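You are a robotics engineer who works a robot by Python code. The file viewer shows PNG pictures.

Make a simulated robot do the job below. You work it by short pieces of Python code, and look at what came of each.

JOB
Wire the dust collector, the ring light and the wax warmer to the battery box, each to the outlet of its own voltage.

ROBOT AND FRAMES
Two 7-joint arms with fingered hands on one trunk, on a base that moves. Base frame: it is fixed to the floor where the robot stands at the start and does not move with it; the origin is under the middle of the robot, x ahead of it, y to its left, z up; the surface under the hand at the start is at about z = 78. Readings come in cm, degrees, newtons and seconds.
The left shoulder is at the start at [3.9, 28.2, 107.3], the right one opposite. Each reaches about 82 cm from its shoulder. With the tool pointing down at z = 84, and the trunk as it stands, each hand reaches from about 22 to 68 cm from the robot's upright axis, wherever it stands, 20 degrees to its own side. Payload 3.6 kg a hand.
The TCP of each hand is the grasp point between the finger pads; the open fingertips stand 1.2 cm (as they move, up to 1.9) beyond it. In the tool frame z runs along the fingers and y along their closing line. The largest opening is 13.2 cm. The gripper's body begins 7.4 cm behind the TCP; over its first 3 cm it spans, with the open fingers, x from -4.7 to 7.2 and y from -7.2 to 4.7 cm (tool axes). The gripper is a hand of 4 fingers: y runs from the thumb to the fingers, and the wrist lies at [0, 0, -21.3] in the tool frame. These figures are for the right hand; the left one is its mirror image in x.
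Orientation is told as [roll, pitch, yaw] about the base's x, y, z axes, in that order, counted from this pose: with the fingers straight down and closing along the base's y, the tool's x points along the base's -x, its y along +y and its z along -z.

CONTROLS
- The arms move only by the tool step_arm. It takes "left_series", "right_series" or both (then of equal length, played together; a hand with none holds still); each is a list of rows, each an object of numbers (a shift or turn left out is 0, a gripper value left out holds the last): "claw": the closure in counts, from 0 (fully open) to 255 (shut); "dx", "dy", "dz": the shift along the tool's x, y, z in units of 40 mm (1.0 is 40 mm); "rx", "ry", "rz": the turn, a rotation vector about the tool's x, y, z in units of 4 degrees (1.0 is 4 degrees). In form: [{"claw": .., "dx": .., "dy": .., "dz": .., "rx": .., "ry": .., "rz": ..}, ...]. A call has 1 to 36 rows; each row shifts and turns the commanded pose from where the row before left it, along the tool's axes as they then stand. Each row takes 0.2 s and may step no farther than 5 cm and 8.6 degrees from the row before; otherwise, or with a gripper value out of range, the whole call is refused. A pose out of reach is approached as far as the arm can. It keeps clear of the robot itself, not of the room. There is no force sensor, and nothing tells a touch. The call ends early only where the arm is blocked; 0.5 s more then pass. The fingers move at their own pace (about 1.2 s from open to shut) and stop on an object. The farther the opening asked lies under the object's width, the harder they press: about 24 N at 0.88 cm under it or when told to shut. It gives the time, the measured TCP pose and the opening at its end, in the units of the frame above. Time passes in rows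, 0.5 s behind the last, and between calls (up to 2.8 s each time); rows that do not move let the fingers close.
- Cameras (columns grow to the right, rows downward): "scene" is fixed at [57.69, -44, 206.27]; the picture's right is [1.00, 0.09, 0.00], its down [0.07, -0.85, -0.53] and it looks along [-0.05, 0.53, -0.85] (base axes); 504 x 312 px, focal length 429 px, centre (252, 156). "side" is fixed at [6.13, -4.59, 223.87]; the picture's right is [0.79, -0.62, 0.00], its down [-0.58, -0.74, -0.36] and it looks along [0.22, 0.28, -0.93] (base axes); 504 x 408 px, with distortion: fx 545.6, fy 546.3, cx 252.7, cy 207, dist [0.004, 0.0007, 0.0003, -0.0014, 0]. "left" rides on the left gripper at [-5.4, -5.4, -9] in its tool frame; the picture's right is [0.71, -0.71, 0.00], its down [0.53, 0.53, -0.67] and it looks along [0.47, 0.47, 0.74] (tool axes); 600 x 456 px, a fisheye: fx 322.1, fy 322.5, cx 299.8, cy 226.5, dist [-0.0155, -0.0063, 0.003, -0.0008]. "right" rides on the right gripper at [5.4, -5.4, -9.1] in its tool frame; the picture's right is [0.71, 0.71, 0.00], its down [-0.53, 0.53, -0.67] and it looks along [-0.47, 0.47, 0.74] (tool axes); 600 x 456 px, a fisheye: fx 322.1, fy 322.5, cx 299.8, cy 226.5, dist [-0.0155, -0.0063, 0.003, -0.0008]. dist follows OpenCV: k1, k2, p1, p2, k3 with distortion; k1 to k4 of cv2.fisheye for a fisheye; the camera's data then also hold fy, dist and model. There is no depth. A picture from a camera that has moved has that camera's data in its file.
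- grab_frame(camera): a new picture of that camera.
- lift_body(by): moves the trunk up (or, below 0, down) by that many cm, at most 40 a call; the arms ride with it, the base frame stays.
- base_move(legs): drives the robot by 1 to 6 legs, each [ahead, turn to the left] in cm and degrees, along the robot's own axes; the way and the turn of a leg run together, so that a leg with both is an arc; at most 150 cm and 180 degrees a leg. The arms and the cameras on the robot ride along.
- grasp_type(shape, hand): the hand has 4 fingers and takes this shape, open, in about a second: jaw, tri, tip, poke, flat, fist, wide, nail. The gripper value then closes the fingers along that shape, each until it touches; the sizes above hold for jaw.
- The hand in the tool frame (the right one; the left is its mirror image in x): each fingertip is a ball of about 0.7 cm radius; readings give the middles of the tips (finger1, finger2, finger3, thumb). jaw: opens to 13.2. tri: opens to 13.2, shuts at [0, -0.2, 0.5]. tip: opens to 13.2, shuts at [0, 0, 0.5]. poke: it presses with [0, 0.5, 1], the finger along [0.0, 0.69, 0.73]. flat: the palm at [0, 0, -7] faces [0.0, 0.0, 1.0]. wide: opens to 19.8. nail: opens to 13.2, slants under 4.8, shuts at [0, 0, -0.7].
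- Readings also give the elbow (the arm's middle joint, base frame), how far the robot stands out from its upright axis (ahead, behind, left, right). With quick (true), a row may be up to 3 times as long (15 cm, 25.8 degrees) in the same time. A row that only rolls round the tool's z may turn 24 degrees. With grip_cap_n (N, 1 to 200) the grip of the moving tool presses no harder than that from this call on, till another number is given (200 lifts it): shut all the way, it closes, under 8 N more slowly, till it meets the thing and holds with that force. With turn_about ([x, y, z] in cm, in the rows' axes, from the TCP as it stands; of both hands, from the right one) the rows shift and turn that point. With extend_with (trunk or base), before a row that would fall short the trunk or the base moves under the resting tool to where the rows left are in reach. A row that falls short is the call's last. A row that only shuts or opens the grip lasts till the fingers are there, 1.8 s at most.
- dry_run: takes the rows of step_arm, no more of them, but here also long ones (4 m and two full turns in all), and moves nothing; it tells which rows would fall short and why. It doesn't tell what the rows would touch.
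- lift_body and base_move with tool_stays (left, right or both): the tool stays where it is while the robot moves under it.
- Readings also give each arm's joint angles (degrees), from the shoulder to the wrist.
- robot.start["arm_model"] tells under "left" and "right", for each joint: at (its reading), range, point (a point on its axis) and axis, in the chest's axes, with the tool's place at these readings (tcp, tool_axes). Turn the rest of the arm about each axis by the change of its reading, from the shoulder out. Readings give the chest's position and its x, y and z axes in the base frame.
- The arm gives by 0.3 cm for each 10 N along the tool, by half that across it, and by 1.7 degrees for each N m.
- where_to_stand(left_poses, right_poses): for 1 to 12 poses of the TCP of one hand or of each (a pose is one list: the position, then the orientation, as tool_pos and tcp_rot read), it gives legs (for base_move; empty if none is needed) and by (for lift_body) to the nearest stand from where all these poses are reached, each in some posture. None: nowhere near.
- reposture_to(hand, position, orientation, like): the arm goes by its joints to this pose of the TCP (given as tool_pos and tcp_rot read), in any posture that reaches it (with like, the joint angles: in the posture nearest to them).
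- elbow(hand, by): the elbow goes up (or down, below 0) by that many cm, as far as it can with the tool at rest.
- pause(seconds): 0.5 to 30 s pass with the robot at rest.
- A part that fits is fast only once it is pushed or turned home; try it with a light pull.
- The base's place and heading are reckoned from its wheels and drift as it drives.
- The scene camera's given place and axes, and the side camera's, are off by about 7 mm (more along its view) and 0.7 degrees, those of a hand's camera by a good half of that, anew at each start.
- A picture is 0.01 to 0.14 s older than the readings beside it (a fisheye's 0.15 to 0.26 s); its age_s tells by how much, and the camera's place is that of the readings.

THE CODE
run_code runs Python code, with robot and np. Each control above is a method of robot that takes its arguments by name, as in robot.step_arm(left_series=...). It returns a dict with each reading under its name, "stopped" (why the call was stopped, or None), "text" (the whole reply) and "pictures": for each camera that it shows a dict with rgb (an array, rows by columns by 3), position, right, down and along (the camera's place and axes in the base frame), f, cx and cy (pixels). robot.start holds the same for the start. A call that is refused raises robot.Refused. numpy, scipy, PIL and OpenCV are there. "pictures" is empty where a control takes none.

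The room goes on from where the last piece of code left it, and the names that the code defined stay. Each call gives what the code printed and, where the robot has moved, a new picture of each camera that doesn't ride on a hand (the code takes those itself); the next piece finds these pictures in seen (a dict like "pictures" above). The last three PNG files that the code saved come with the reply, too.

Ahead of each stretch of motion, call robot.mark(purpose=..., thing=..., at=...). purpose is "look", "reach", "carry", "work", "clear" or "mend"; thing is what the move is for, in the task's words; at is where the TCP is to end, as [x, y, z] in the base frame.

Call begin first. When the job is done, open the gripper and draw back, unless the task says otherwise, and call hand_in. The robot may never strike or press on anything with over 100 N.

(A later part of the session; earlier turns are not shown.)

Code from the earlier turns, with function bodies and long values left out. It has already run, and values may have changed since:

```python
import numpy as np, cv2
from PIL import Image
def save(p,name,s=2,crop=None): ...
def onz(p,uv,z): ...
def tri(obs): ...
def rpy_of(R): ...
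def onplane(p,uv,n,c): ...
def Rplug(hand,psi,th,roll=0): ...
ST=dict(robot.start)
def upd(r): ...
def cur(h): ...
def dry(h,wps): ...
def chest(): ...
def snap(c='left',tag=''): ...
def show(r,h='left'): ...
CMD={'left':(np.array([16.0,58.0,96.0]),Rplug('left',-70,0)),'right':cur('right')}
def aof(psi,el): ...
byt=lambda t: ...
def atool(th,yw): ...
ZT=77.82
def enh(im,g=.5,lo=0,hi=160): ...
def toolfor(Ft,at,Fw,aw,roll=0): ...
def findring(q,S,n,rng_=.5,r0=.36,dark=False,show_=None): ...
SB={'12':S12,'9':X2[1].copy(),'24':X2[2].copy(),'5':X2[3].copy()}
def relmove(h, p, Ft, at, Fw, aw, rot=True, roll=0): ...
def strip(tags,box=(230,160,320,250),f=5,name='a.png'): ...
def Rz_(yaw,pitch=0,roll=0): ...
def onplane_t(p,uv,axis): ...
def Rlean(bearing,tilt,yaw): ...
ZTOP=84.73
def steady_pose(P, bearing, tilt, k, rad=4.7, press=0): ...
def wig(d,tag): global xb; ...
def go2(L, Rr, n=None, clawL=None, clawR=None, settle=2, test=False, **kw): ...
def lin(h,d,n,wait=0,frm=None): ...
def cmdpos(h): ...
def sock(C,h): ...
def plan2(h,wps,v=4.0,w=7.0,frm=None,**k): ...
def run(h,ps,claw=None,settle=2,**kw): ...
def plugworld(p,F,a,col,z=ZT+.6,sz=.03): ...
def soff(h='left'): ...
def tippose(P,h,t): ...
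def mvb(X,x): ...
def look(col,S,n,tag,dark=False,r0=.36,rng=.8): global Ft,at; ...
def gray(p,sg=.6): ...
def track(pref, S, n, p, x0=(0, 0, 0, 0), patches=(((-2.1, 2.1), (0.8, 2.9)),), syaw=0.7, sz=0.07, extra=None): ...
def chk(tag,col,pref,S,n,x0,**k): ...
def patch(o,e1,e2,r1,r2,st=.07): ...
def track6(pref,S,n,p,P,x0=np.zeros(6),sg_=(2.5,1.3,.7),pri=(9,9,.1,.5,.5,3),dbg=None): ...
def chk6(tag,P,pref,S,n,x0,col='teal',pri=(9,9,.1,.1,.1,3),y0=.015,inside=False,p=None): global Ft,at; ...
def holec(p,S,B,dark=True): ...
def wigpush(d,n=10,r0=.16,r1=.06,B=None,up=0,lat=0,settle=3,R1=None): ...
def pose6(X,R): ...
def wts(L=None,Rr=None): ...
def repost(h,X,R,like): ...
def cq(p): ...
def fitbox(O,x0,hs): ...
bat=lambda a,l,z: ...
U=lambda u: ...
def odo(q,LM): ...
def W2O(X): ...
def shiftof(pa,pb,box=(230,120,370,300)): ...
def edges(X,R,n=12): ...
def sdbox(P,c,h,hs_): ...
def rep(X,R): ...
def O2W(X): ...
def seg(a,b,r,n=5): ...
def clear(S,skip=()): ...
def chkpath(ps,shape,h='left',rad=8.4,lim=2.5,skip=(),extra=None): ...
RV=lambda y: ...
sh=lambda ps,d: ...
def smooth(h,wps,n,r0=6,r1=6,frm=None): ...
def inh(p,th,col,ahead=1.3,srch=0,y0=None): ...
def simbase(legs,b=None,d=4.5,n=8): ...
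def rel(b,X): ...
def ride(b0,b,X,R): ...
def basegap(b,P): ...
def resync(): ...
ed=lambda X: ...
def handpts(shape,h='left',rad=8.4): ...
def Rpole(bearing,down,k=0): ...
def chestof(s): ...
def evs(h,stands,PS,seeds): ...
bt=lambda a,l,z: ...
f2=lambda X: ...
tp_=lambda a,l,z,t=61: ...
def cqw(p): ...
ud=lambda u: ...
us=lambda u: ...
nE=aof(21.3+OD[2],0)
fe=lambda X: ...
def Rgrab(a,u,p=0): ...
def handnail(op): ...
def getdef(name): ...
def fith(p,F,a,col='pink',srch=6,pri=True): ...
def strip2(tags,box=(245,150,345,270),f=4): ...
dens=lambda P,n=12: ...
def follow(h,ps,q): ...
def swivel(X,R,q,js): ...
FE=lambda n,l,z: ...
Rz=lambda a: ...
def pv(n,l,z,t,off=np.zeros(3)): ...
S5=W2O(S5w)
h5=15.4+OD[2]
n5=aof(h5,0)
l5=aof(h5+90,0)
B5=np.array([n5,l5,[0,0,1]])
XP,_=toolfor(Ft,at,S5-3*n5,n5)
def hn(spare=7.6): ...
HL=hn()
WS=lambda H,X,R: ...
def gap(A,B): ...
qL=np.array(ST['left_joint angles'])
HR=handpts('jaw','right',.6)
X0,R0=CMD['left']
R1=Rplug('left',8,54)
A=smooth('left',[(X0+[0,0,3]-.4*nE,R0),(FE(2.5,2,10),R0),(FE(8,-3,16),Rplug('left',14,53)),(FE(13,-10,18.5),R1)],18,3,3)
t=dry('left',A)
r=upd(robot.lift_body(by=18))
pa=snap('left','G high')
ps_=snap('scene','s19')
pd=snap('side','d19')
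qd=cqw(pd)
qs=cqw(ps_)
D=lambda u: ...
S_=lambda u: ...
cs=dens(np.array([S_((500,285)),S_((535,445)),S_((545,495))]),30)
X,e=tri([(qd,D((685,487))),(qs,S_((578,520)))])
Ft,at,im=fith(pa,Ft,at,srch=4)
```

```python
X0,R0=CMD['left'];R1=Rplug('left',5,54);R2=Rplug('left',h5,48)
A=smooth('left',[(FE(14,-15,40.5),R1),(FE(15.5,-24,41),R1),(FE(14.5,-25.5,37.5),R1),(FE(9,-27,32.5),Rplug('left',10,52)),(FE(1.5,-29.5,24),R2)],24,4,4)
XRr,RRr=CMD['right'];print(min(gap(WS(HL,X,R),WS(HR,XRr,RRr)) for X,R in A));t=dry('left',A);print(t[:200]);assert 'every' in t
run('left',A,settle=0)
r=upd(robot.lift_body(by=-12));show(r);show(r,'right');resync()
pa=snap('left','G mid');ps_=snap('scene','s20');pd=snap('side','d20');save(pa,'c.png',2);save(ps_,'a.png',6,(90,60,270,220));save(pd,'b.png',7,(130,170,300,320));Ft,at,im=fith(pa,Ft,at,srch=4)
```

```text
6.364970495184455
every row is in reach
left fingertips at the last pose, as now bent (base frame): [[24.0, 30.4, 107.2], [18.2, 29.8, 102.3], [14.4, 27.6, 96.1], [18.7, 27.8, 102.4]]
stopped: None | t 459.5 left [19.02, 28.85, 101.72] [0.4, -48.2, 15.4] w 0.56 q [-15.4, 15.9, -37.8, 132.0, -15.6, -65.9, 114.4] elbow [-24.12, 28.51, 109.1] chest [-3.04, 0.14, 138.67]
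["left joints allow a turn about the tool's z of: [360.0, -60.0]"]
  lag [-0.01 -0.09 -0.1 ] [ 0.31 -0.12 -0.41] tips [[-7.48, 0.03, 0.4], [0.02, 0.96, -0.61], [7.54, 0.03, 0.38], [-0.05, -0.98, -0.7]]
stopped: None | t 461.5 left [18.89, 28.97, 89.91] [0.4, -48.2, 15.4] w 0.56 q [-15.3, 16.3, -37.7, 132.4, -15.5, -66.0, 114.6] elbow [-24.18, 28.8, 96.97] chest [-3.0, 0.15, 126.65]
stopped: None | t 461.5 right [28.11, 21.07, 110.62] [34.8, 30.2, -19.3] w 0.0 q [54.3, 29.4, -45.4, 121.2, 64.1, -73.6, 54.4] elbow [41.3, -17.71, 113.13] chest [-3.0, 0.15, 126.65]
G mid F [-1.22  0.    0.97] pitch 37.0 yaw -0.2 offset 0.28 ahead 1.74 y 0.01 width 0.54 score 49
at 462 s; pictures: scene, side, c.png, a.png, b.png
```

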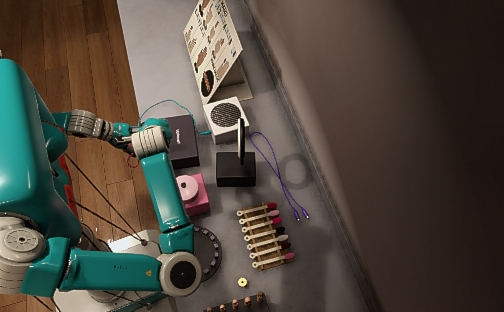

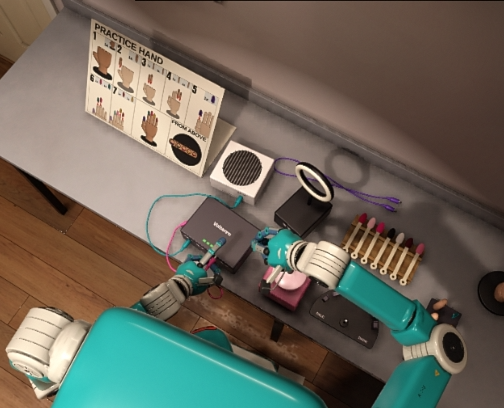

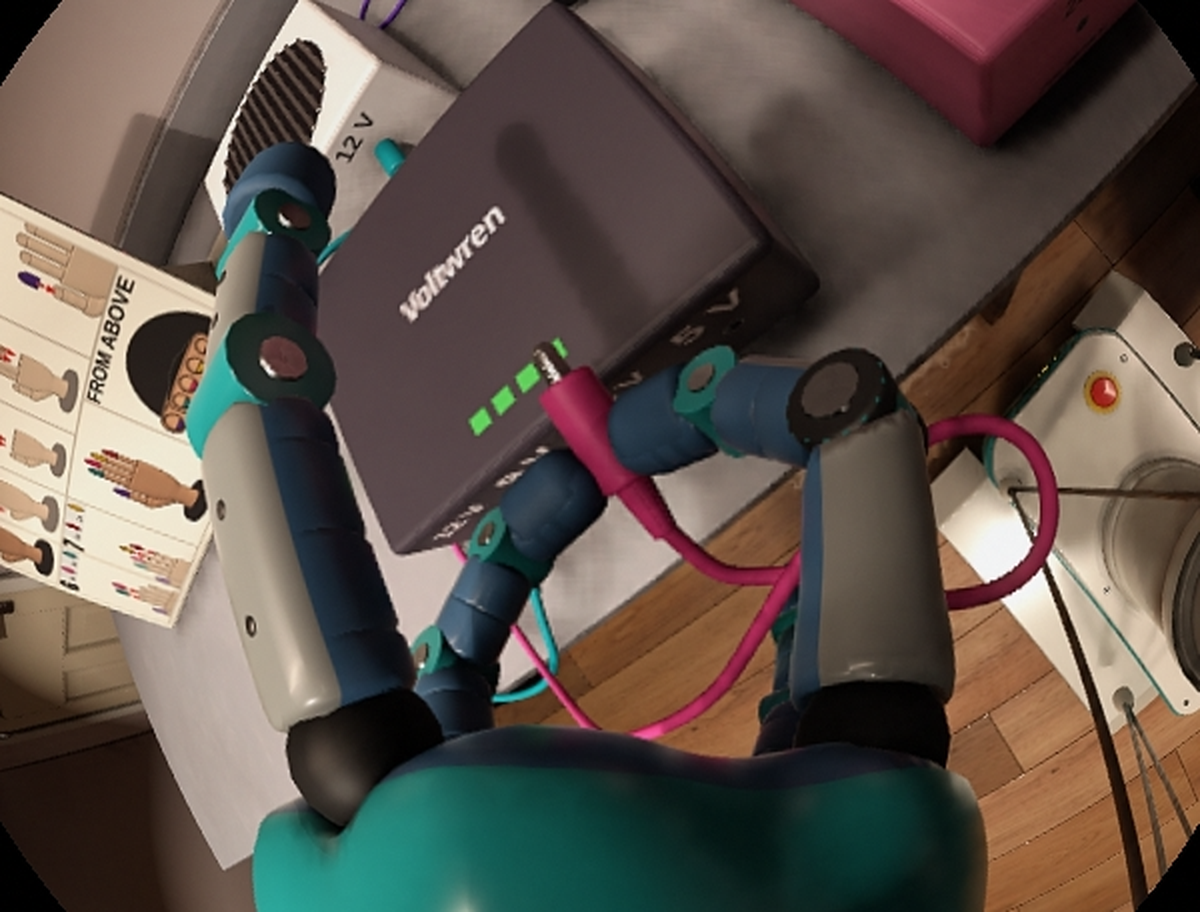

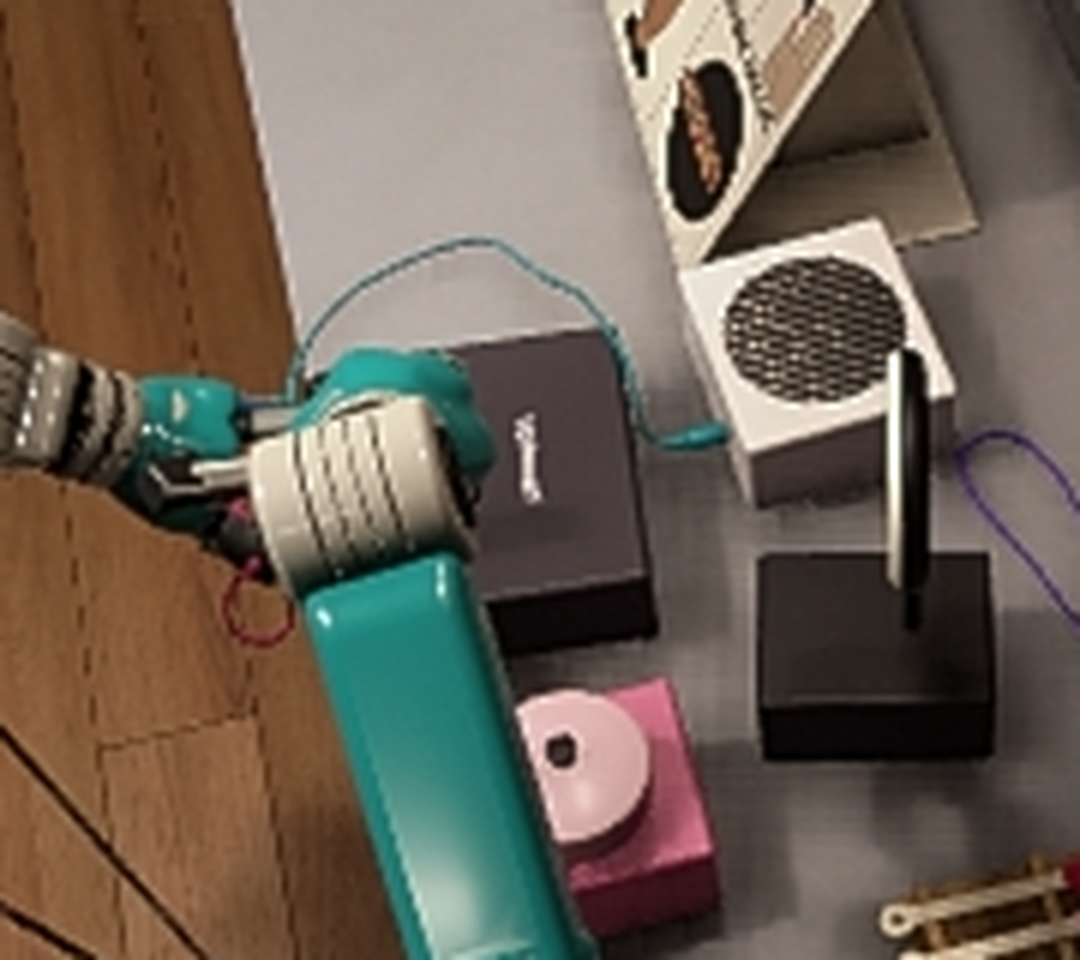

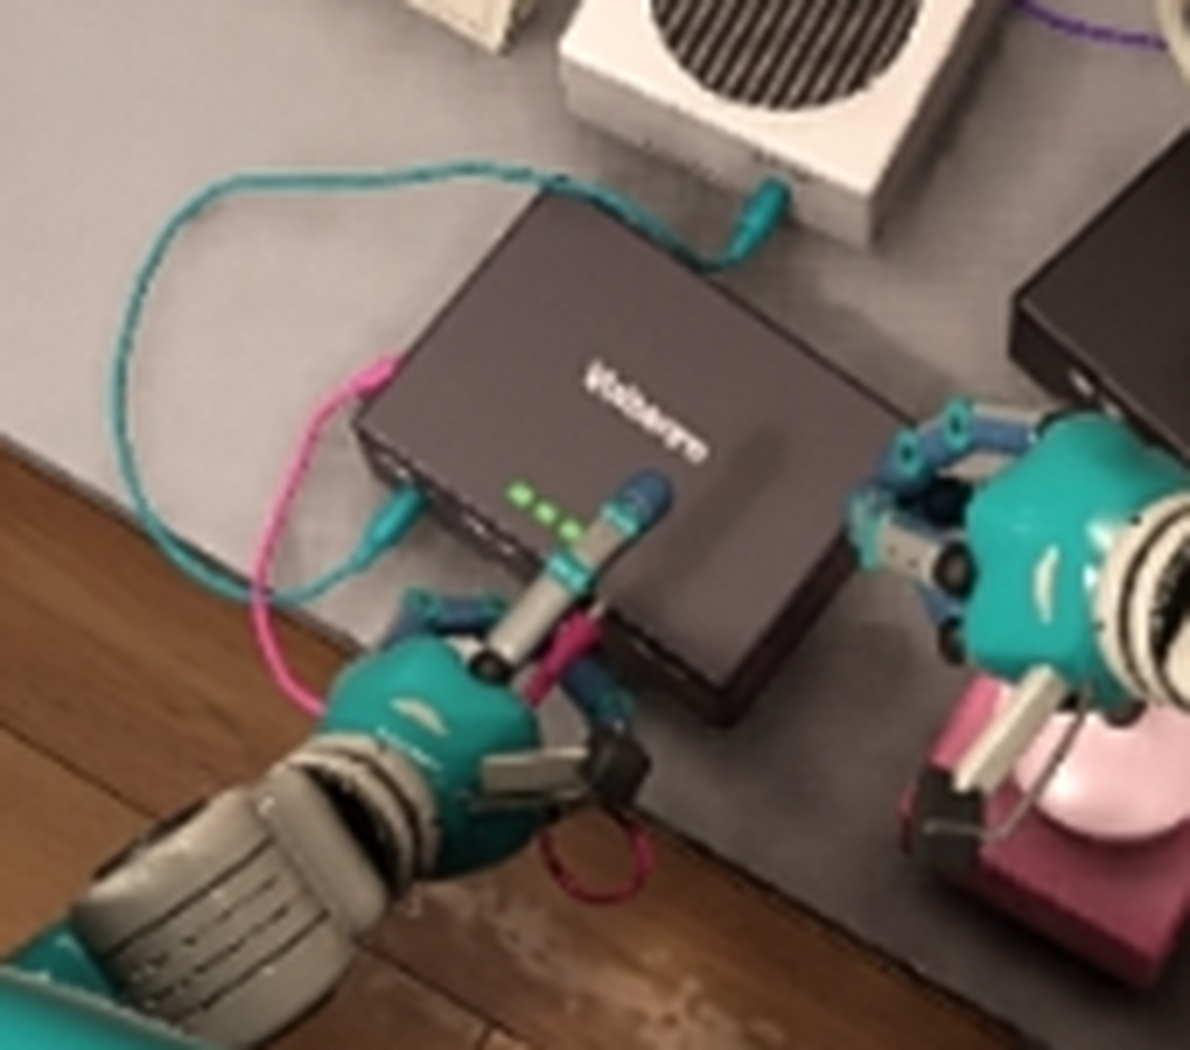

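```python
q=cqw(pa);print('top front edge',[ (B5@(onz(q,U(u),ZTOP)-S5)).round(2).tolist() for u in ((400,550),(545,440),(765,243))])
off=cur('left')[0]-CMD['left'][0];print(off)
PT=np.array([.13,0,-.1])
def pb_(a,l,z,t): R=Rplug('left',h5,t);return (S5+B5.T@[a,l,z]-R@PT,R)
zt=ZTOP-S5[2]
A=smooth('left',[pb_(1.2,1.3,zt+2.6,52),pb_(2.2,1.2,zt+1.3,53)],6,2,1)+[pb_(2.2,1.2,zt+z,53) for z in(1.05,.85,.7,.62,.6)]
print({k:round(v,2) for k,v in clear(WS(HL,*A[-1])).items() if v<4});t=dry('left',A);assert 'every' in t,t
robot.mark(purpose='work',thing='pink plug (slant restored on the battery top)',at=[float(v) for v in A[-1][0]])
run('left',A,settle=2)
pa=snap('left','G piv3');a_=atool(50,0);Ft,at,im=fith(pa,np.array([0,0,-.1])+1.62*a_,a_,srch=6);Image.fromarray(im).save('a.png');save(pa,'c.png',2);print(B5@(pa['pose'][0]+pa['pose'][1]@PT-S5)-[0,0,zt])
```

```text
top front edge [[0.65, 14.18, 3.43], [0.27, 5.83, 3.43], [0.67, -2.98, 3.43]]
[-0.04  0.    0.14]
{'bat': 0.38, 'table': 0.41}
stopped: None | t 464.2 left [23.86, 30.41, 85.53] [-0.5, -53.0, 16.5] w 0.59 q [-11.0, 13.4, -35.9, 117.2, -18.0, -51.8, 118.6] elbow [-21.53, 28.5, 96.52] chest [-2.99, 0.14, 126.67]
["left joints allow a turn about the tool's z of: [360.0, -60.0]"]
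  lag [0.19 0.12 0.16] [-0.29 -0.08 -0.01] tips [[-7.48, 0.03, 0.4], [0.03, 1.01, -0.64], [7.54, 0.03, 0.38], [0.09, -0.85, -0.65]]
G piv3 F [-1.04  0.07  1.21] pitch 46.0 yaw -0.3 offset 0.30 ahead 1.81 y 0.08 width 0.46 score 44
[2.26 1.24 0.8 ]
at 464 s; pictures: scene, side, a.png, c.png
```

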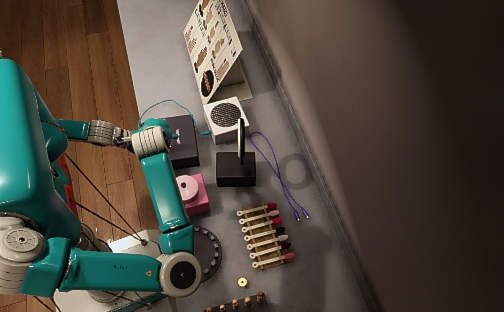

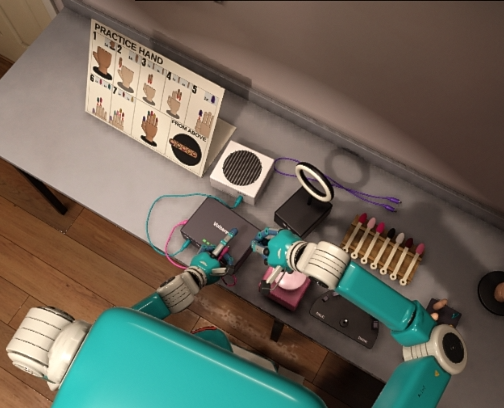

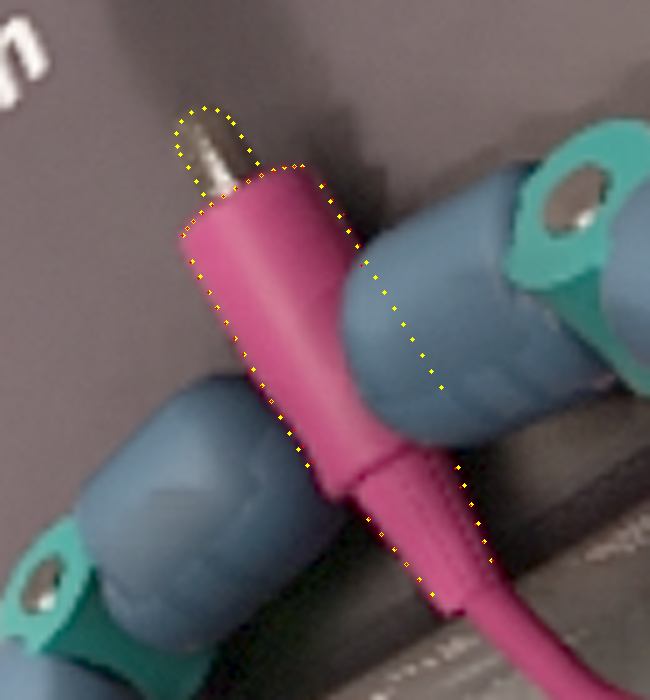

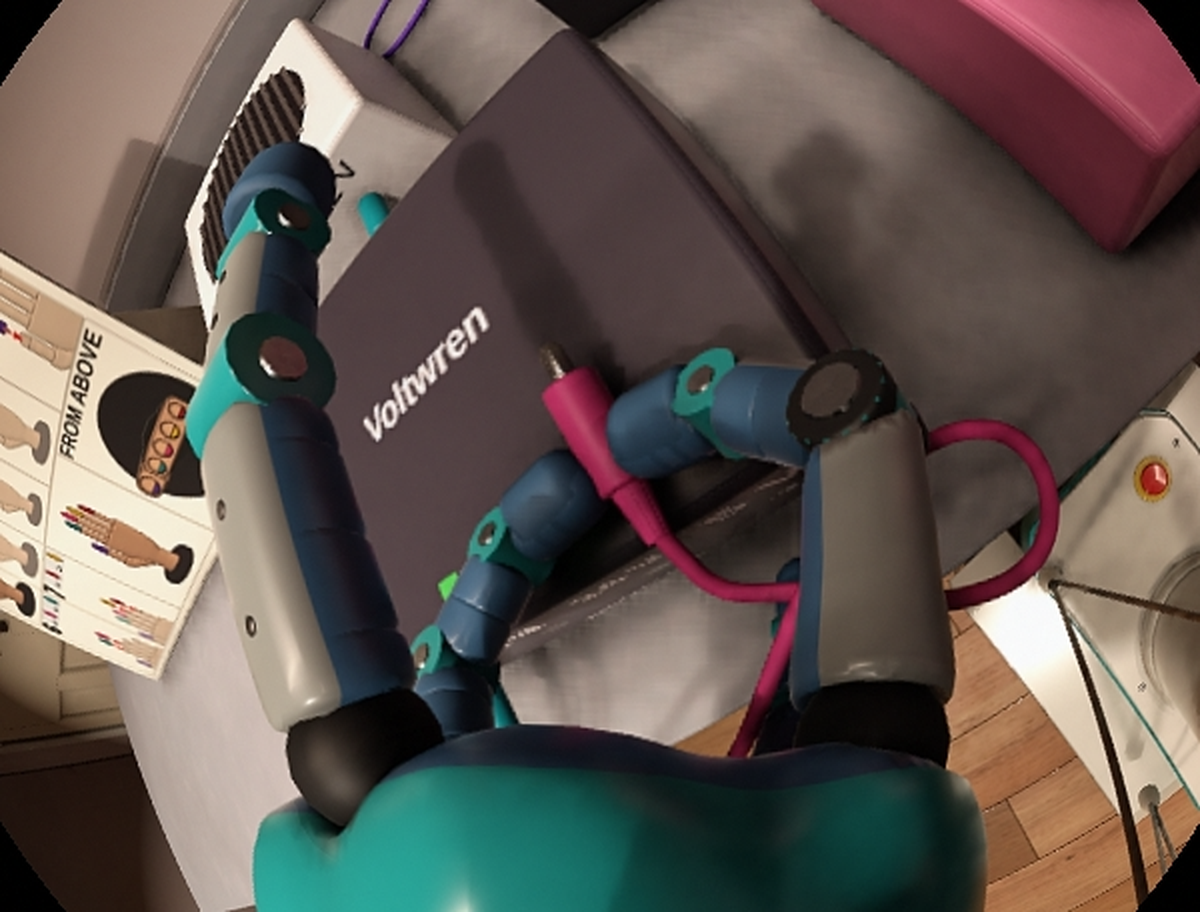

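```python
pa=snap('left','G piv4');Ft,at,im=fith(pa,Ft,at,srch=4);print(B5@(pa['pose'][0]+pa['pose'][1]@PT-S5)-[0,0,zt],pa['tips'],ST['clock'])
strip(['G 18N','G mid','G piv3','G piv4'],(250,160,350,280),f=4)
```

```text
G piv4 F [-1.04  0.07  1.22] pitch 46.2 yaw -0.4 offset 0.30 ahead 1.81 y 0.08 width 0.46 score 44
[2.26 1.24 0.8 ] [[-7.48  0.03  0.4 ]
 [ 0.03  1.01 -0.64]
 [ 7.54  0.03  0.38]
 [ 0.09 -0.85 -0.65]] 464.2
at 464 s; pictures: a.png
```

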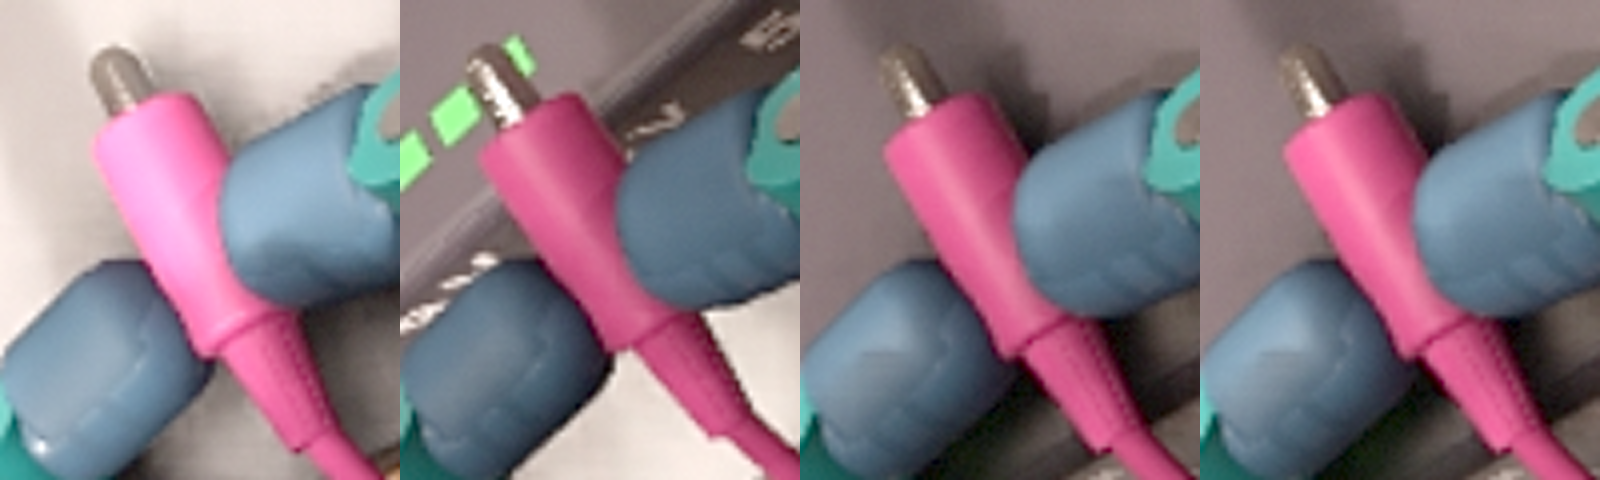

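```python
q=cqw(byt('G mid'));print('5 V hole in mid picture',B5@(onz(q,U((736,325)),81.31)-S5),B5@(onplane(q,U((736,325)),n5,n5@S5)-S5))
Xa,Ra=toolfor(Ft,atool(45,0),S5-2.3*n5,n5);Xa=Xa-[.05,.05,.1]
X0,R0=CMD['left']
L=smooth('left',[(X0+B5.T@[-.6,0,.9],R0),(X0+B5.T@[-4.6,-.6,.8],Rplug('left',h5,49)),(Xa+B5.T@[-.5,.1,1.6],Ra),(Xa,Ra)],14,2,3)
PL=np.array([[*(Ft+at*s),r] for s,r in((.7,.26),(0,.6),(-1,.6),(-2,.6),(-3.3,.3))]);HLp=np.vstack([HL,PL])
print('left',[round(min(clear(WS(HLp,X,R)).values()),1) for X,R in L])
P=S5+9.5*n5+2.3*l5;P[2]=ZTOP;Xs,Rs_=steady_pose(P,125,40,0,rad=.6)
Rr=smooth('right',[(Xs+[1,-3,9],Rs_),(Xs+[0,-.2,1],Rs_)],13,2,3);Rr+=lin('right',[0,0,-2.1],4,frm=Rr[-1])
print('hands',[round(gap(WS(HLp,*L[min(i,len(L)-1)]),WS(HR,*Rr[i])),1) for i in range(len(Rr))]);print('right',[(min(c_,key=c_.get),round(min(c_.values()),1)) for X,R in Rr for c_ in [clear(WS(HR,X,R),('bat',))]][::2])
go2(L,Rr,test=True)
```

```text
5 V hole in mid picture [ 0.47 -0.3   0.01] [-0.   -0.63  1.5 ]
left [0.1, 0.7, 1.2, 1.4, 1.4, 1.1, 1.0, 1.0, 1.5, 1.9, 1.9, 1.6, 1.4, 1.2]
hands [13.2, 11.6, 10.2, 9.9, 9.2, 7.9, 7.2, 7.0, 6.8, 6.7, 6.3, 5.9, 5.7, 5.5, 5.3, 5.0, 4.7]
right [('ring', 18.5), ('ring', 15.4), ('ring', 11.9), ('pot', 8.3), ('pot', 5.4), ('pot', 3.9), ('pot', 4.0), ('pot', 3.5), ('pot', 3.5)]
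every row is in reach
left fingertips at the last pose, as now bent (base frame): [[23.4, 28.8, 86.3], [17.2, 28.1, 81.8], [13.2, 25.8, 75.7], [17.8, 26.2, 81.8]]
right fingertips at the last pose, as now bent (base frame): [[29.6, 33.4, 84.8], [30.2, 33.8, 84.8], [30.7, 33.3, 84.4], [30.0, 32.9, 84.5]]
at 464 s; pictures: scene, side
```

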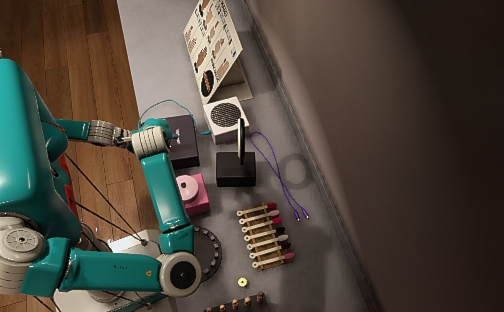

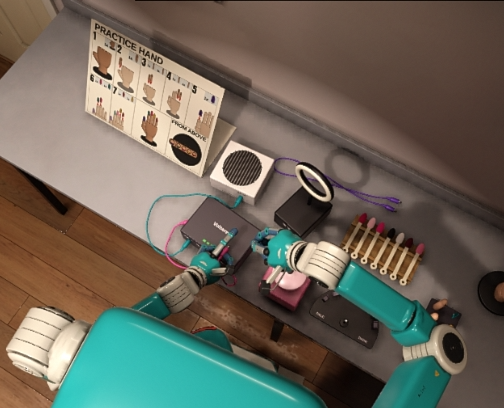

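```python
S5=S5+B5.T@[.4,-.3,0];Xa=Xa+B5.T@[.3,-.3,0]
L=smooth('left',[(X0+B5.T@[-.6,0,.9],R0),(X0+B5.T@[-4.5,-.7,.8],Rplug('left',h5,49)),(Xa+B5.T@[-.5,.1,1.6],Ra),(Xa,Ra)],15,2,3)
robot.mark(purpose='carry',thing='pink plug to the 5 V outlet (right hand steadies the battery box)',at=[float(v) for v in Xa])
go2(L,Rr,settle=3)
p1=snap('left','5V pre');save(p1,'c.png',2);Ft,at,im=fith(p1,Ft,at,srch=4);save(enh(p1['rgb'],.55,0,180),'a.png',7,(190,90,390,260))
```

```text
stopped: None | t 468.9 left [18.42, 26.97, 81.46] [-0.3, -45.0, 16.4] w 0.58 q [-18.0, 13.9, -39.3, 117.8, -20.0, -54.2, 119.0] elbow [-24.57, 26.47, 96.94] chest [-3.0, -0.13, 126.67]
["left joints allow a turn about the tool's z of: [360.0, -60.0]", "right joints allow a turn about the tool's z of: [190.0, -160.0]"]
  lag [ 0.08 -0.12  0.13] [-0.2  -0.06  0.08] tips [[-7.48, 0.03, 0.4], [0.03, 1.01, -0.64], [7.54, 0.03, 0.38], [0.09, -0.85, -0.65]]
stopped: None | t 468.9 right [30.3, 33.24, 86.17] [31.5, 27.3, -2.0] w 0.0 q [53.3, 0.9, -56.1, 51.2, 78.2, -54.2, -11.1] elbow [32.34, -5.84, 108.55] chest [-3.0, -0.13, 126.67]
["left joints allow a turn about the tool's z of: [360.0, -60.0]", "right joints allow a turn about the tool's z of: [190.0, -160.0]"]
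  lag [0.07 0.1  1.13] [0.74 0.24 0.08] tips [[0.62, -0.01, 0.67], [-0.03, 0.49, 0.52], [-0.52, 0.0, 0.41], [-0.03, -0.46, 0.39]]
5V pre F [-1.11  0.08  1.13] pitch 40.2 yaw -0.1 offset 0.38 ahead 1.77 y 0.08 width 0.46 score 48
at 469 s; pictures: scene, side, c.png, a.png
```

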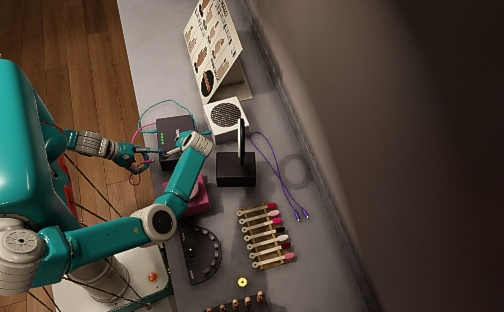

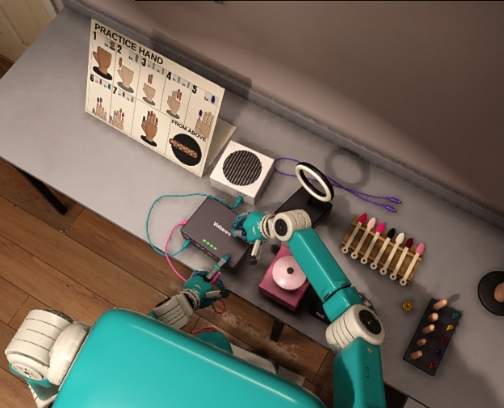

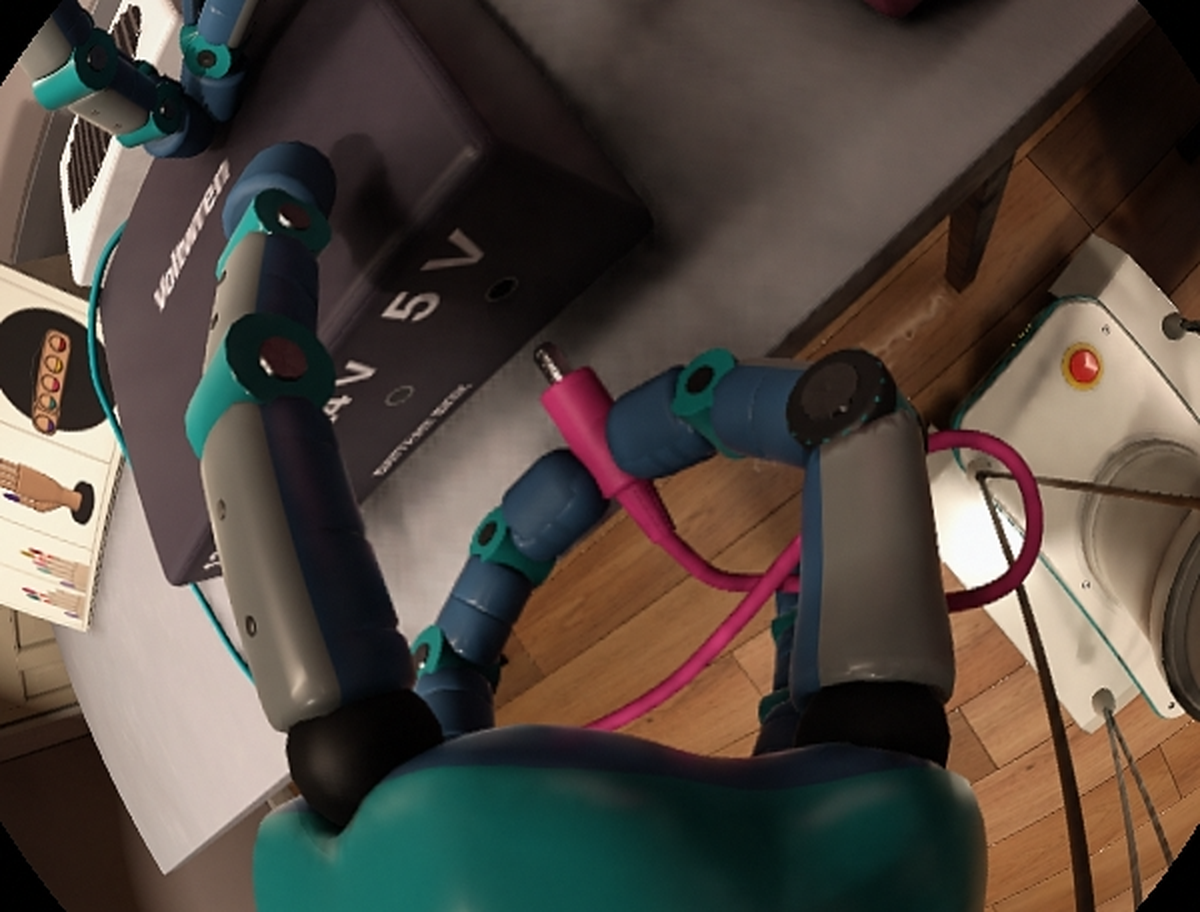

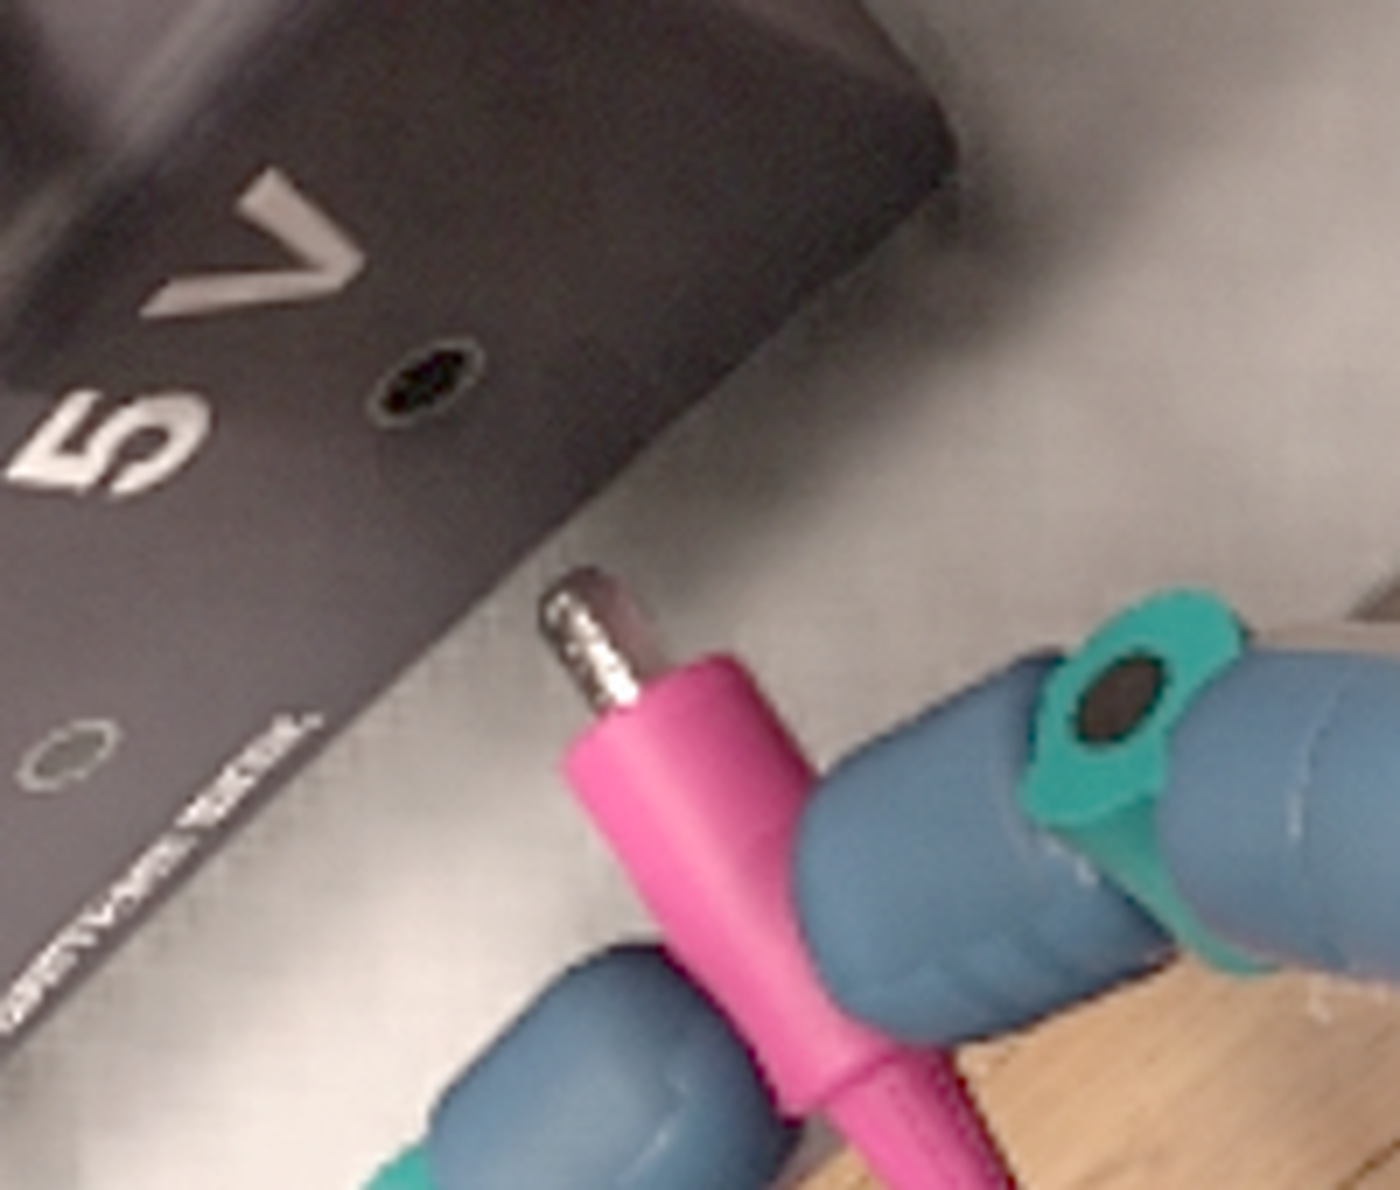

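```python
q=cqw(p1);Z=lambda u:np.array(u)/7+[190,90]-.43
u5,u24=Z((426,383)),Z((68,756))
for z in (81.2,81.31,81.42):
    a_,b_=onz(q,u5,z),onz(q,u24,z);print(z,B5@(a_-S5),B5@(b_-S5),'spacing %.3f heading %.1f'%(np.linalg.norm(a_-b_),np.degrees(np.arctan2(*(b_-a_)[1::-1]))-90))
e=[onz(q,Z(u),ZT) for u in((940,195),(800,310),(600,492),(400,675),(200,868),(20,1045))];print('bottom edge',[(B5@(v-S5)).round(2).tolist() for v in e],np.degrees(np.arctan2(*(e[-1]-e[0])[1::-1]))-90)
for k,u in (('5',u5),('24',u24)):
    uv,r_,o=findring(q,onz(q,u,81.31),n5,rng_=.2);print(k,uv-u,r_)
print(SB, np.linalg.norm(SB['5']-SB['24']))
tp,tR=p1['pose'];print('F',B5@(tp+tR@Ft-S5),np.degrees(B5@tR@at))
for t in ('push8','pull2','D aim2'):
    p_=byt(t);print(t,p_['tips'][[1,3]].tolist())
```

```text
81.2 [ 0.28  0.21 -0.1 ] [ 0.29  4.29 -0.1 ] spacing 4.084 heading 16.0
81.31 [0.21 0.14 0.01] [0.22 4.19 0.01] spacing 4.044 heading 16.0
81.42 [0.14 0.08 0.12] [0.15 4.09 0.12] spacing 4.003 heading 16.0
bottom edge [[0.48, -2.32, -3.48], [0.53, -0.94, -3.48], [0.51, 1.24, -3.48], [0.52, 3.67, -3.48], [0.52, 6.56, -3.48], [0.53, 9.71, -3.48]] 15.878891949434149
5 [ 0.05 -0.22] 0.3623692805440425
24 [ 0.07 -0.27] 0.3557044929862021
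{'12': array([18.92, 39.68, 81.31]), '9': array([20.17, 35.86, 81.3 ]), '24': array([21.42, 32.04, 81.3 ]), '5': array([22.67, 28.23, 81.3 ])} 4.0150471346991905
F [-2.49 -0.08  0.12] [57.09 -0.04  4.81]
push8 [[0.03, 1.03, -0.81], [0.04, -0.92, -0.83]]
pull2 [[0.01, 0.95, -0.66], [0.02, -0.99, -0.7]]
D aim2 [[-0.04, 1.02, -0.54], [-0.11, -0.89, -0.76]]
at 469 s; pictures: none, as the robot has not moved
```

```python
uv,_,_=findring(q,onz(q,u5,81.31),n5,rng_=.2);SK=onz(q,uv,81.35);n5=aof(16.0,0);l5=aof(106,0);Bk=np.array([n5,l5,[0,0,1]])
ex,ey,ez=np.eye(3)
PB=[patch([0,0,0],ey,ez,(-1.6,1.7),(.85,2.6)),patch([0,0,0],ey,ez,(3.3,4.7),(-.7,.7)),patch([0,0,0],ey,ez,(-2.2,-.9),(-4.3,-2.9))]
Xc,Rc=relmove('left',p1,Ft,at,SK-1.18*n5,aof(16,.3));print(Bk@(Xc-CMD['left'][0]),rpy_of(Rc))
robot.mark(purpose='work',thing='pink plug into the 5 V outlet',at=[float(v) for v in Xc+1.18*n5])
run('left',smooth('left',[(Xc,Rc)],4,1,2),settle=2)
x6,S4,B4=chk6('5V aim',PB[:2],p1,SK,n5,np.zeros(6),col='pink',y0=.06,pri=(.3,.3,.15,.1,.1,.1));strip(['5V pre','5V aim'],(225,130,325,250),f=7)
```

```text
[1.5  0.2  0.05] [  0.2  -40.48  15.91]
stopped: None | t 470.3 left [19.64, 27.69, 81.39] [0.2, -40.5, 16.1] w 0.58 q [-12.9, 13.0, -38.6, 116.8, -15.1, -61.9, 117.2] elbow [-22.12, 27.81, 96.16] chest [-3.0, -0.13, 126.7]
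["left joints allow a turn about the tool's z of: [360.0, -50.0]"]
  lag [-0.09 -0.    0.01] [ 0.   -0.02  0.19] tips [[-7.48, 0.03, 0.4], [0.03, 1.01, -0.64], [7.54, 0.03, 0.38], [0.09, -0.85, -0.65]]
5V aim box [-0.14  0.02 -0.07  0.06] [0.26 0.65] | F [-1.14  0.03  0.03] axis at face [0.03 0.03] yaw,el [0.15 0.37] | tcp [-2.72 -0.03  0.13] cmd [-2.6  -0.04  0.1 ] | Ft [-1.13  0.06  1.1 ] pitch 40.1
at 470 s; pictures: scene, side, a.png
```

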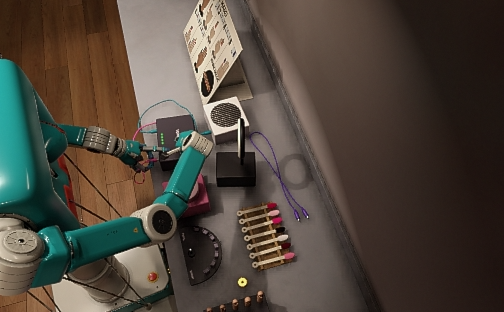

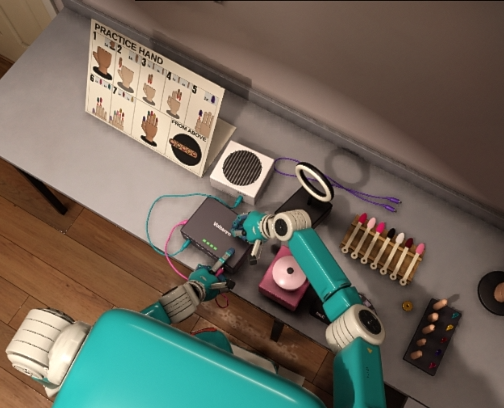

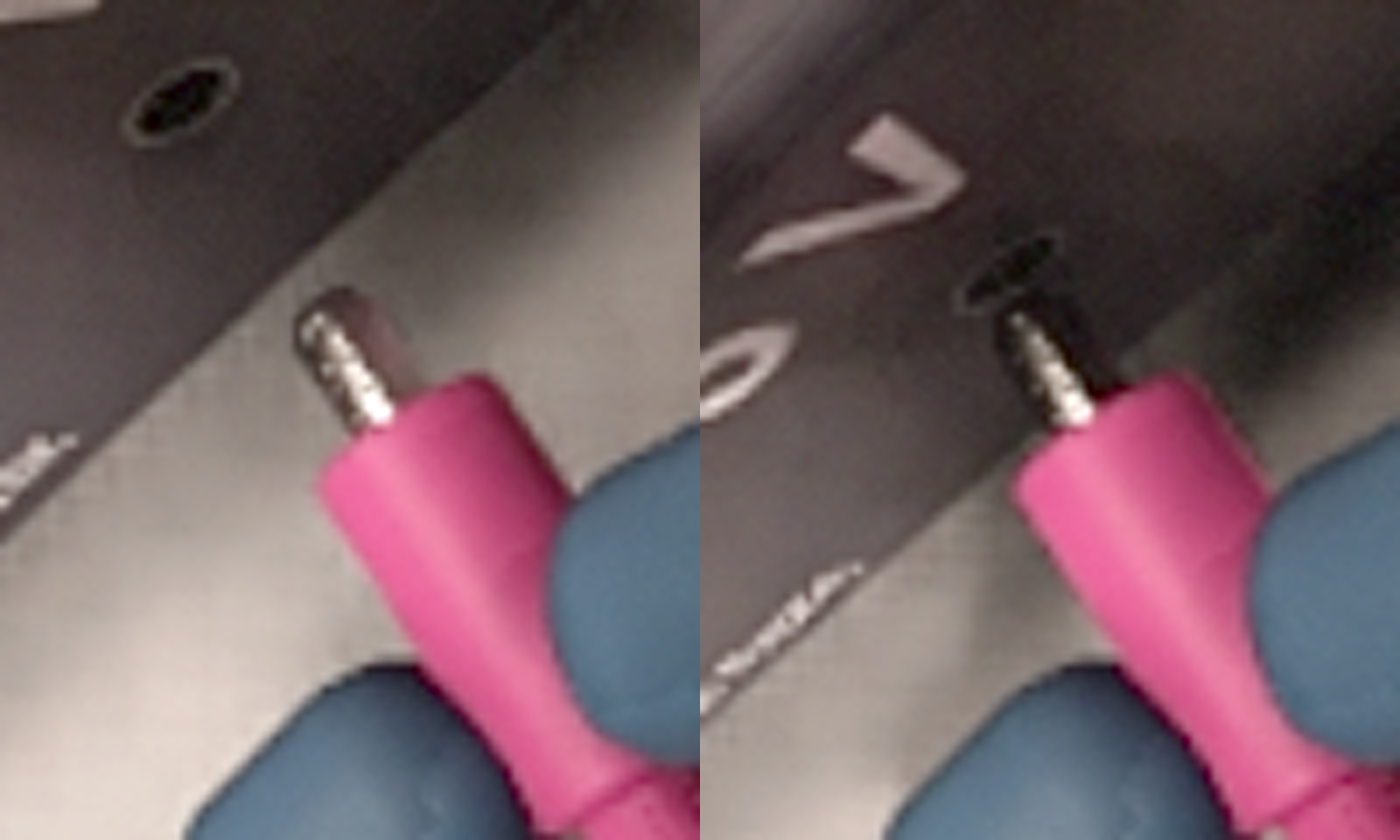

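```python
X0,R0=CMD['left'];X1=X0+B4.T@[0,-.02,-.02]
run('left',[(X1+B4[0]*d,R0) for d in(.15,.3,.45,.6)],settle=2)
x6,S4,B4=chk6('5V in1',PB[:2],p1,SK,n5,x6,col='pink',y0=.06,pri=(.3,.3,.15,.1,.1,.1),inside=True);strip(['5V aim','5V in1'],(225,130,325,250),f=7)
```

```text
stopped: None | t 471.6 left [20.19, 27.88, 81.45] [0.4, -40.4, 15.9] w 0.58 q [-12.2, 12.5, -38.4, 116.1, -14.9, -62.2, 116.9] elbow [-21.48, 27.88, 96.36] chest [-3.04, -0.13, 126.69]
["left joints allow a turn about the tool's z of: [360.0, -50.0]"]
  lag [-0.12  0.04  0.09] [0.12 0.12 0.12] tips [[-7.48, 0.03, 0.4], [0.03, 1.01, -0.64], [7.54, 0.03, 0.38], [0.09, -0.85, -0.65]]
5V in1 box [-0.06  0.01  0.07  0.06] [0.29 0.7 ] | F [-0.67  0.   -0.03] axis at face [ 0.   -0.02] yaw,el [0.11 0.79] | tcp [-2.24 -0.06  0.06] cmd [-2.09 -0.05 -0.06] | Ft [-1.14  0.06  1.08] pitch 39.5
at 472 s; pictures: scene, side, a.png
```

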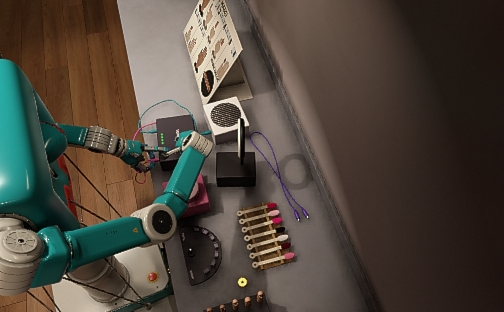

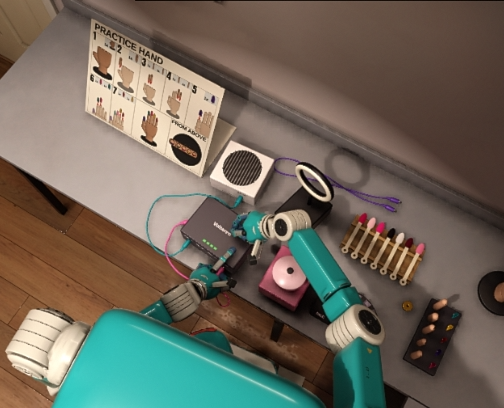

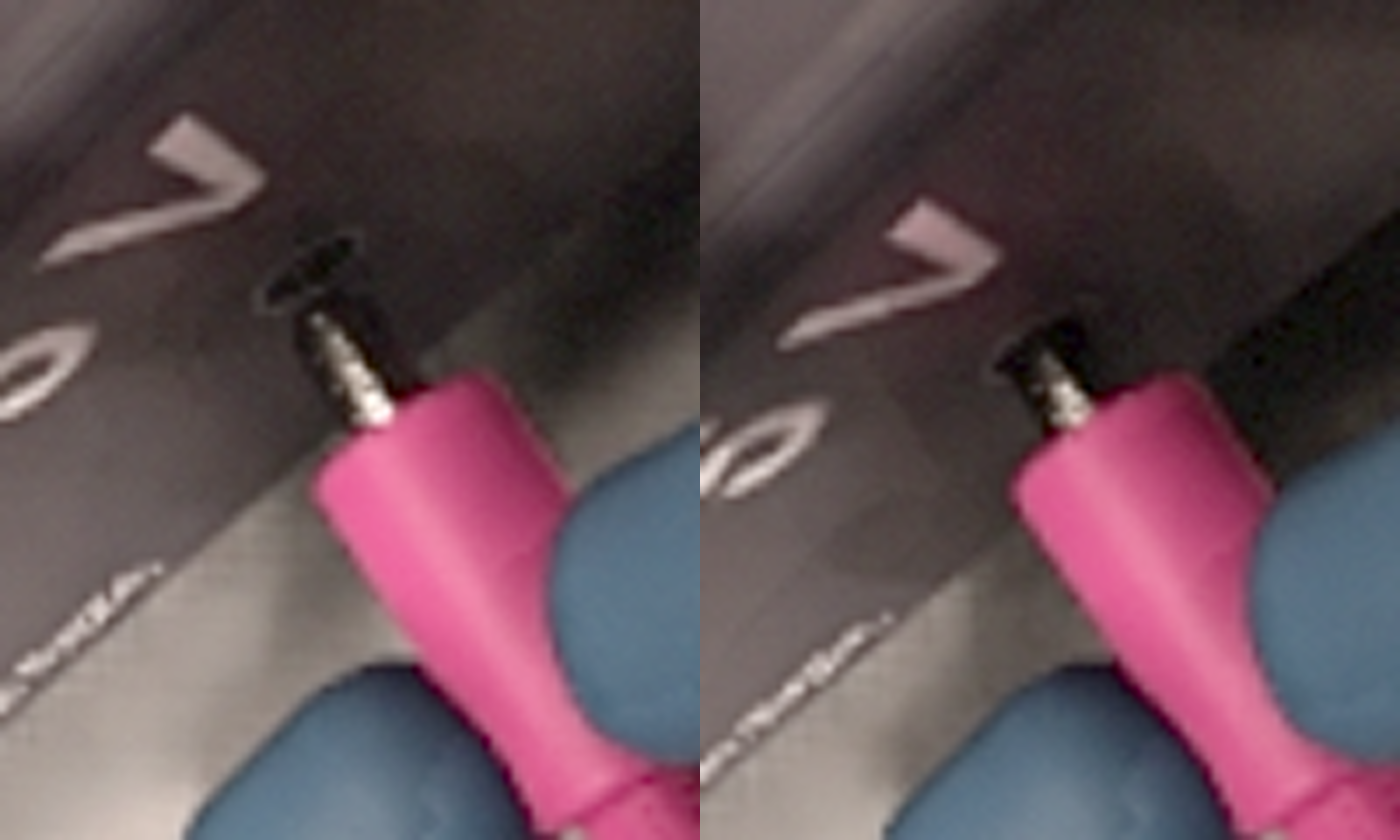

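```python
run('left',wigpush(.9,n=8,r0=.09,r1=.04,B=B4,up=.04),settle=2)
x6,S4,B4=chk6('5V in2',PB[:2],p1,SK,n5,x6,col='pink',y0=.06,pri=(.5,.5,.15,.1,.1,.5),inside=True);print(cur('right')[0]);strip(['5V in1','5V in2'],(225,130,335,260),f=7)
```

```text
stopped: None | t 473.7 left [20.89, 27.98, 81.4] [0.5, -40.2, 16.0] w 0.57 q [-11.0, 11.9, -37.8, 115.2, -14.3, -62.5, 116.5] elbow [-20.74, 27.96, 96.18] chest [-3.06, -0.03, 126.6]
["left joints allow a turn about the tool's z of: [360.0, -50.0]"]
  lag [-0.29 -0.11  0.  ] [0.14 0.33 0.28] tips [[-7.48, 0.03, 0.4], [0.03, 1.01, -0.64], [7.54, 0.03, 0.38], [0.09, -0.85, -0.65]]
5V in2 box [-0.05 -0.05 -0.08  0.23] [0.41 0.92] | F [-0.42  0.02 -0.09] axis at face [ 0.02 -0.05] yaw,el [-0.03  6.12] | tcp [-1.54 -0.04  0.11] cmd [-1.19  0.01  0.13] | Ft [-0.72  0.06  0.88] pitch 34.2
[30.29 33.25 86.17]
at 474 s; pictures: scene, side, a.png
```

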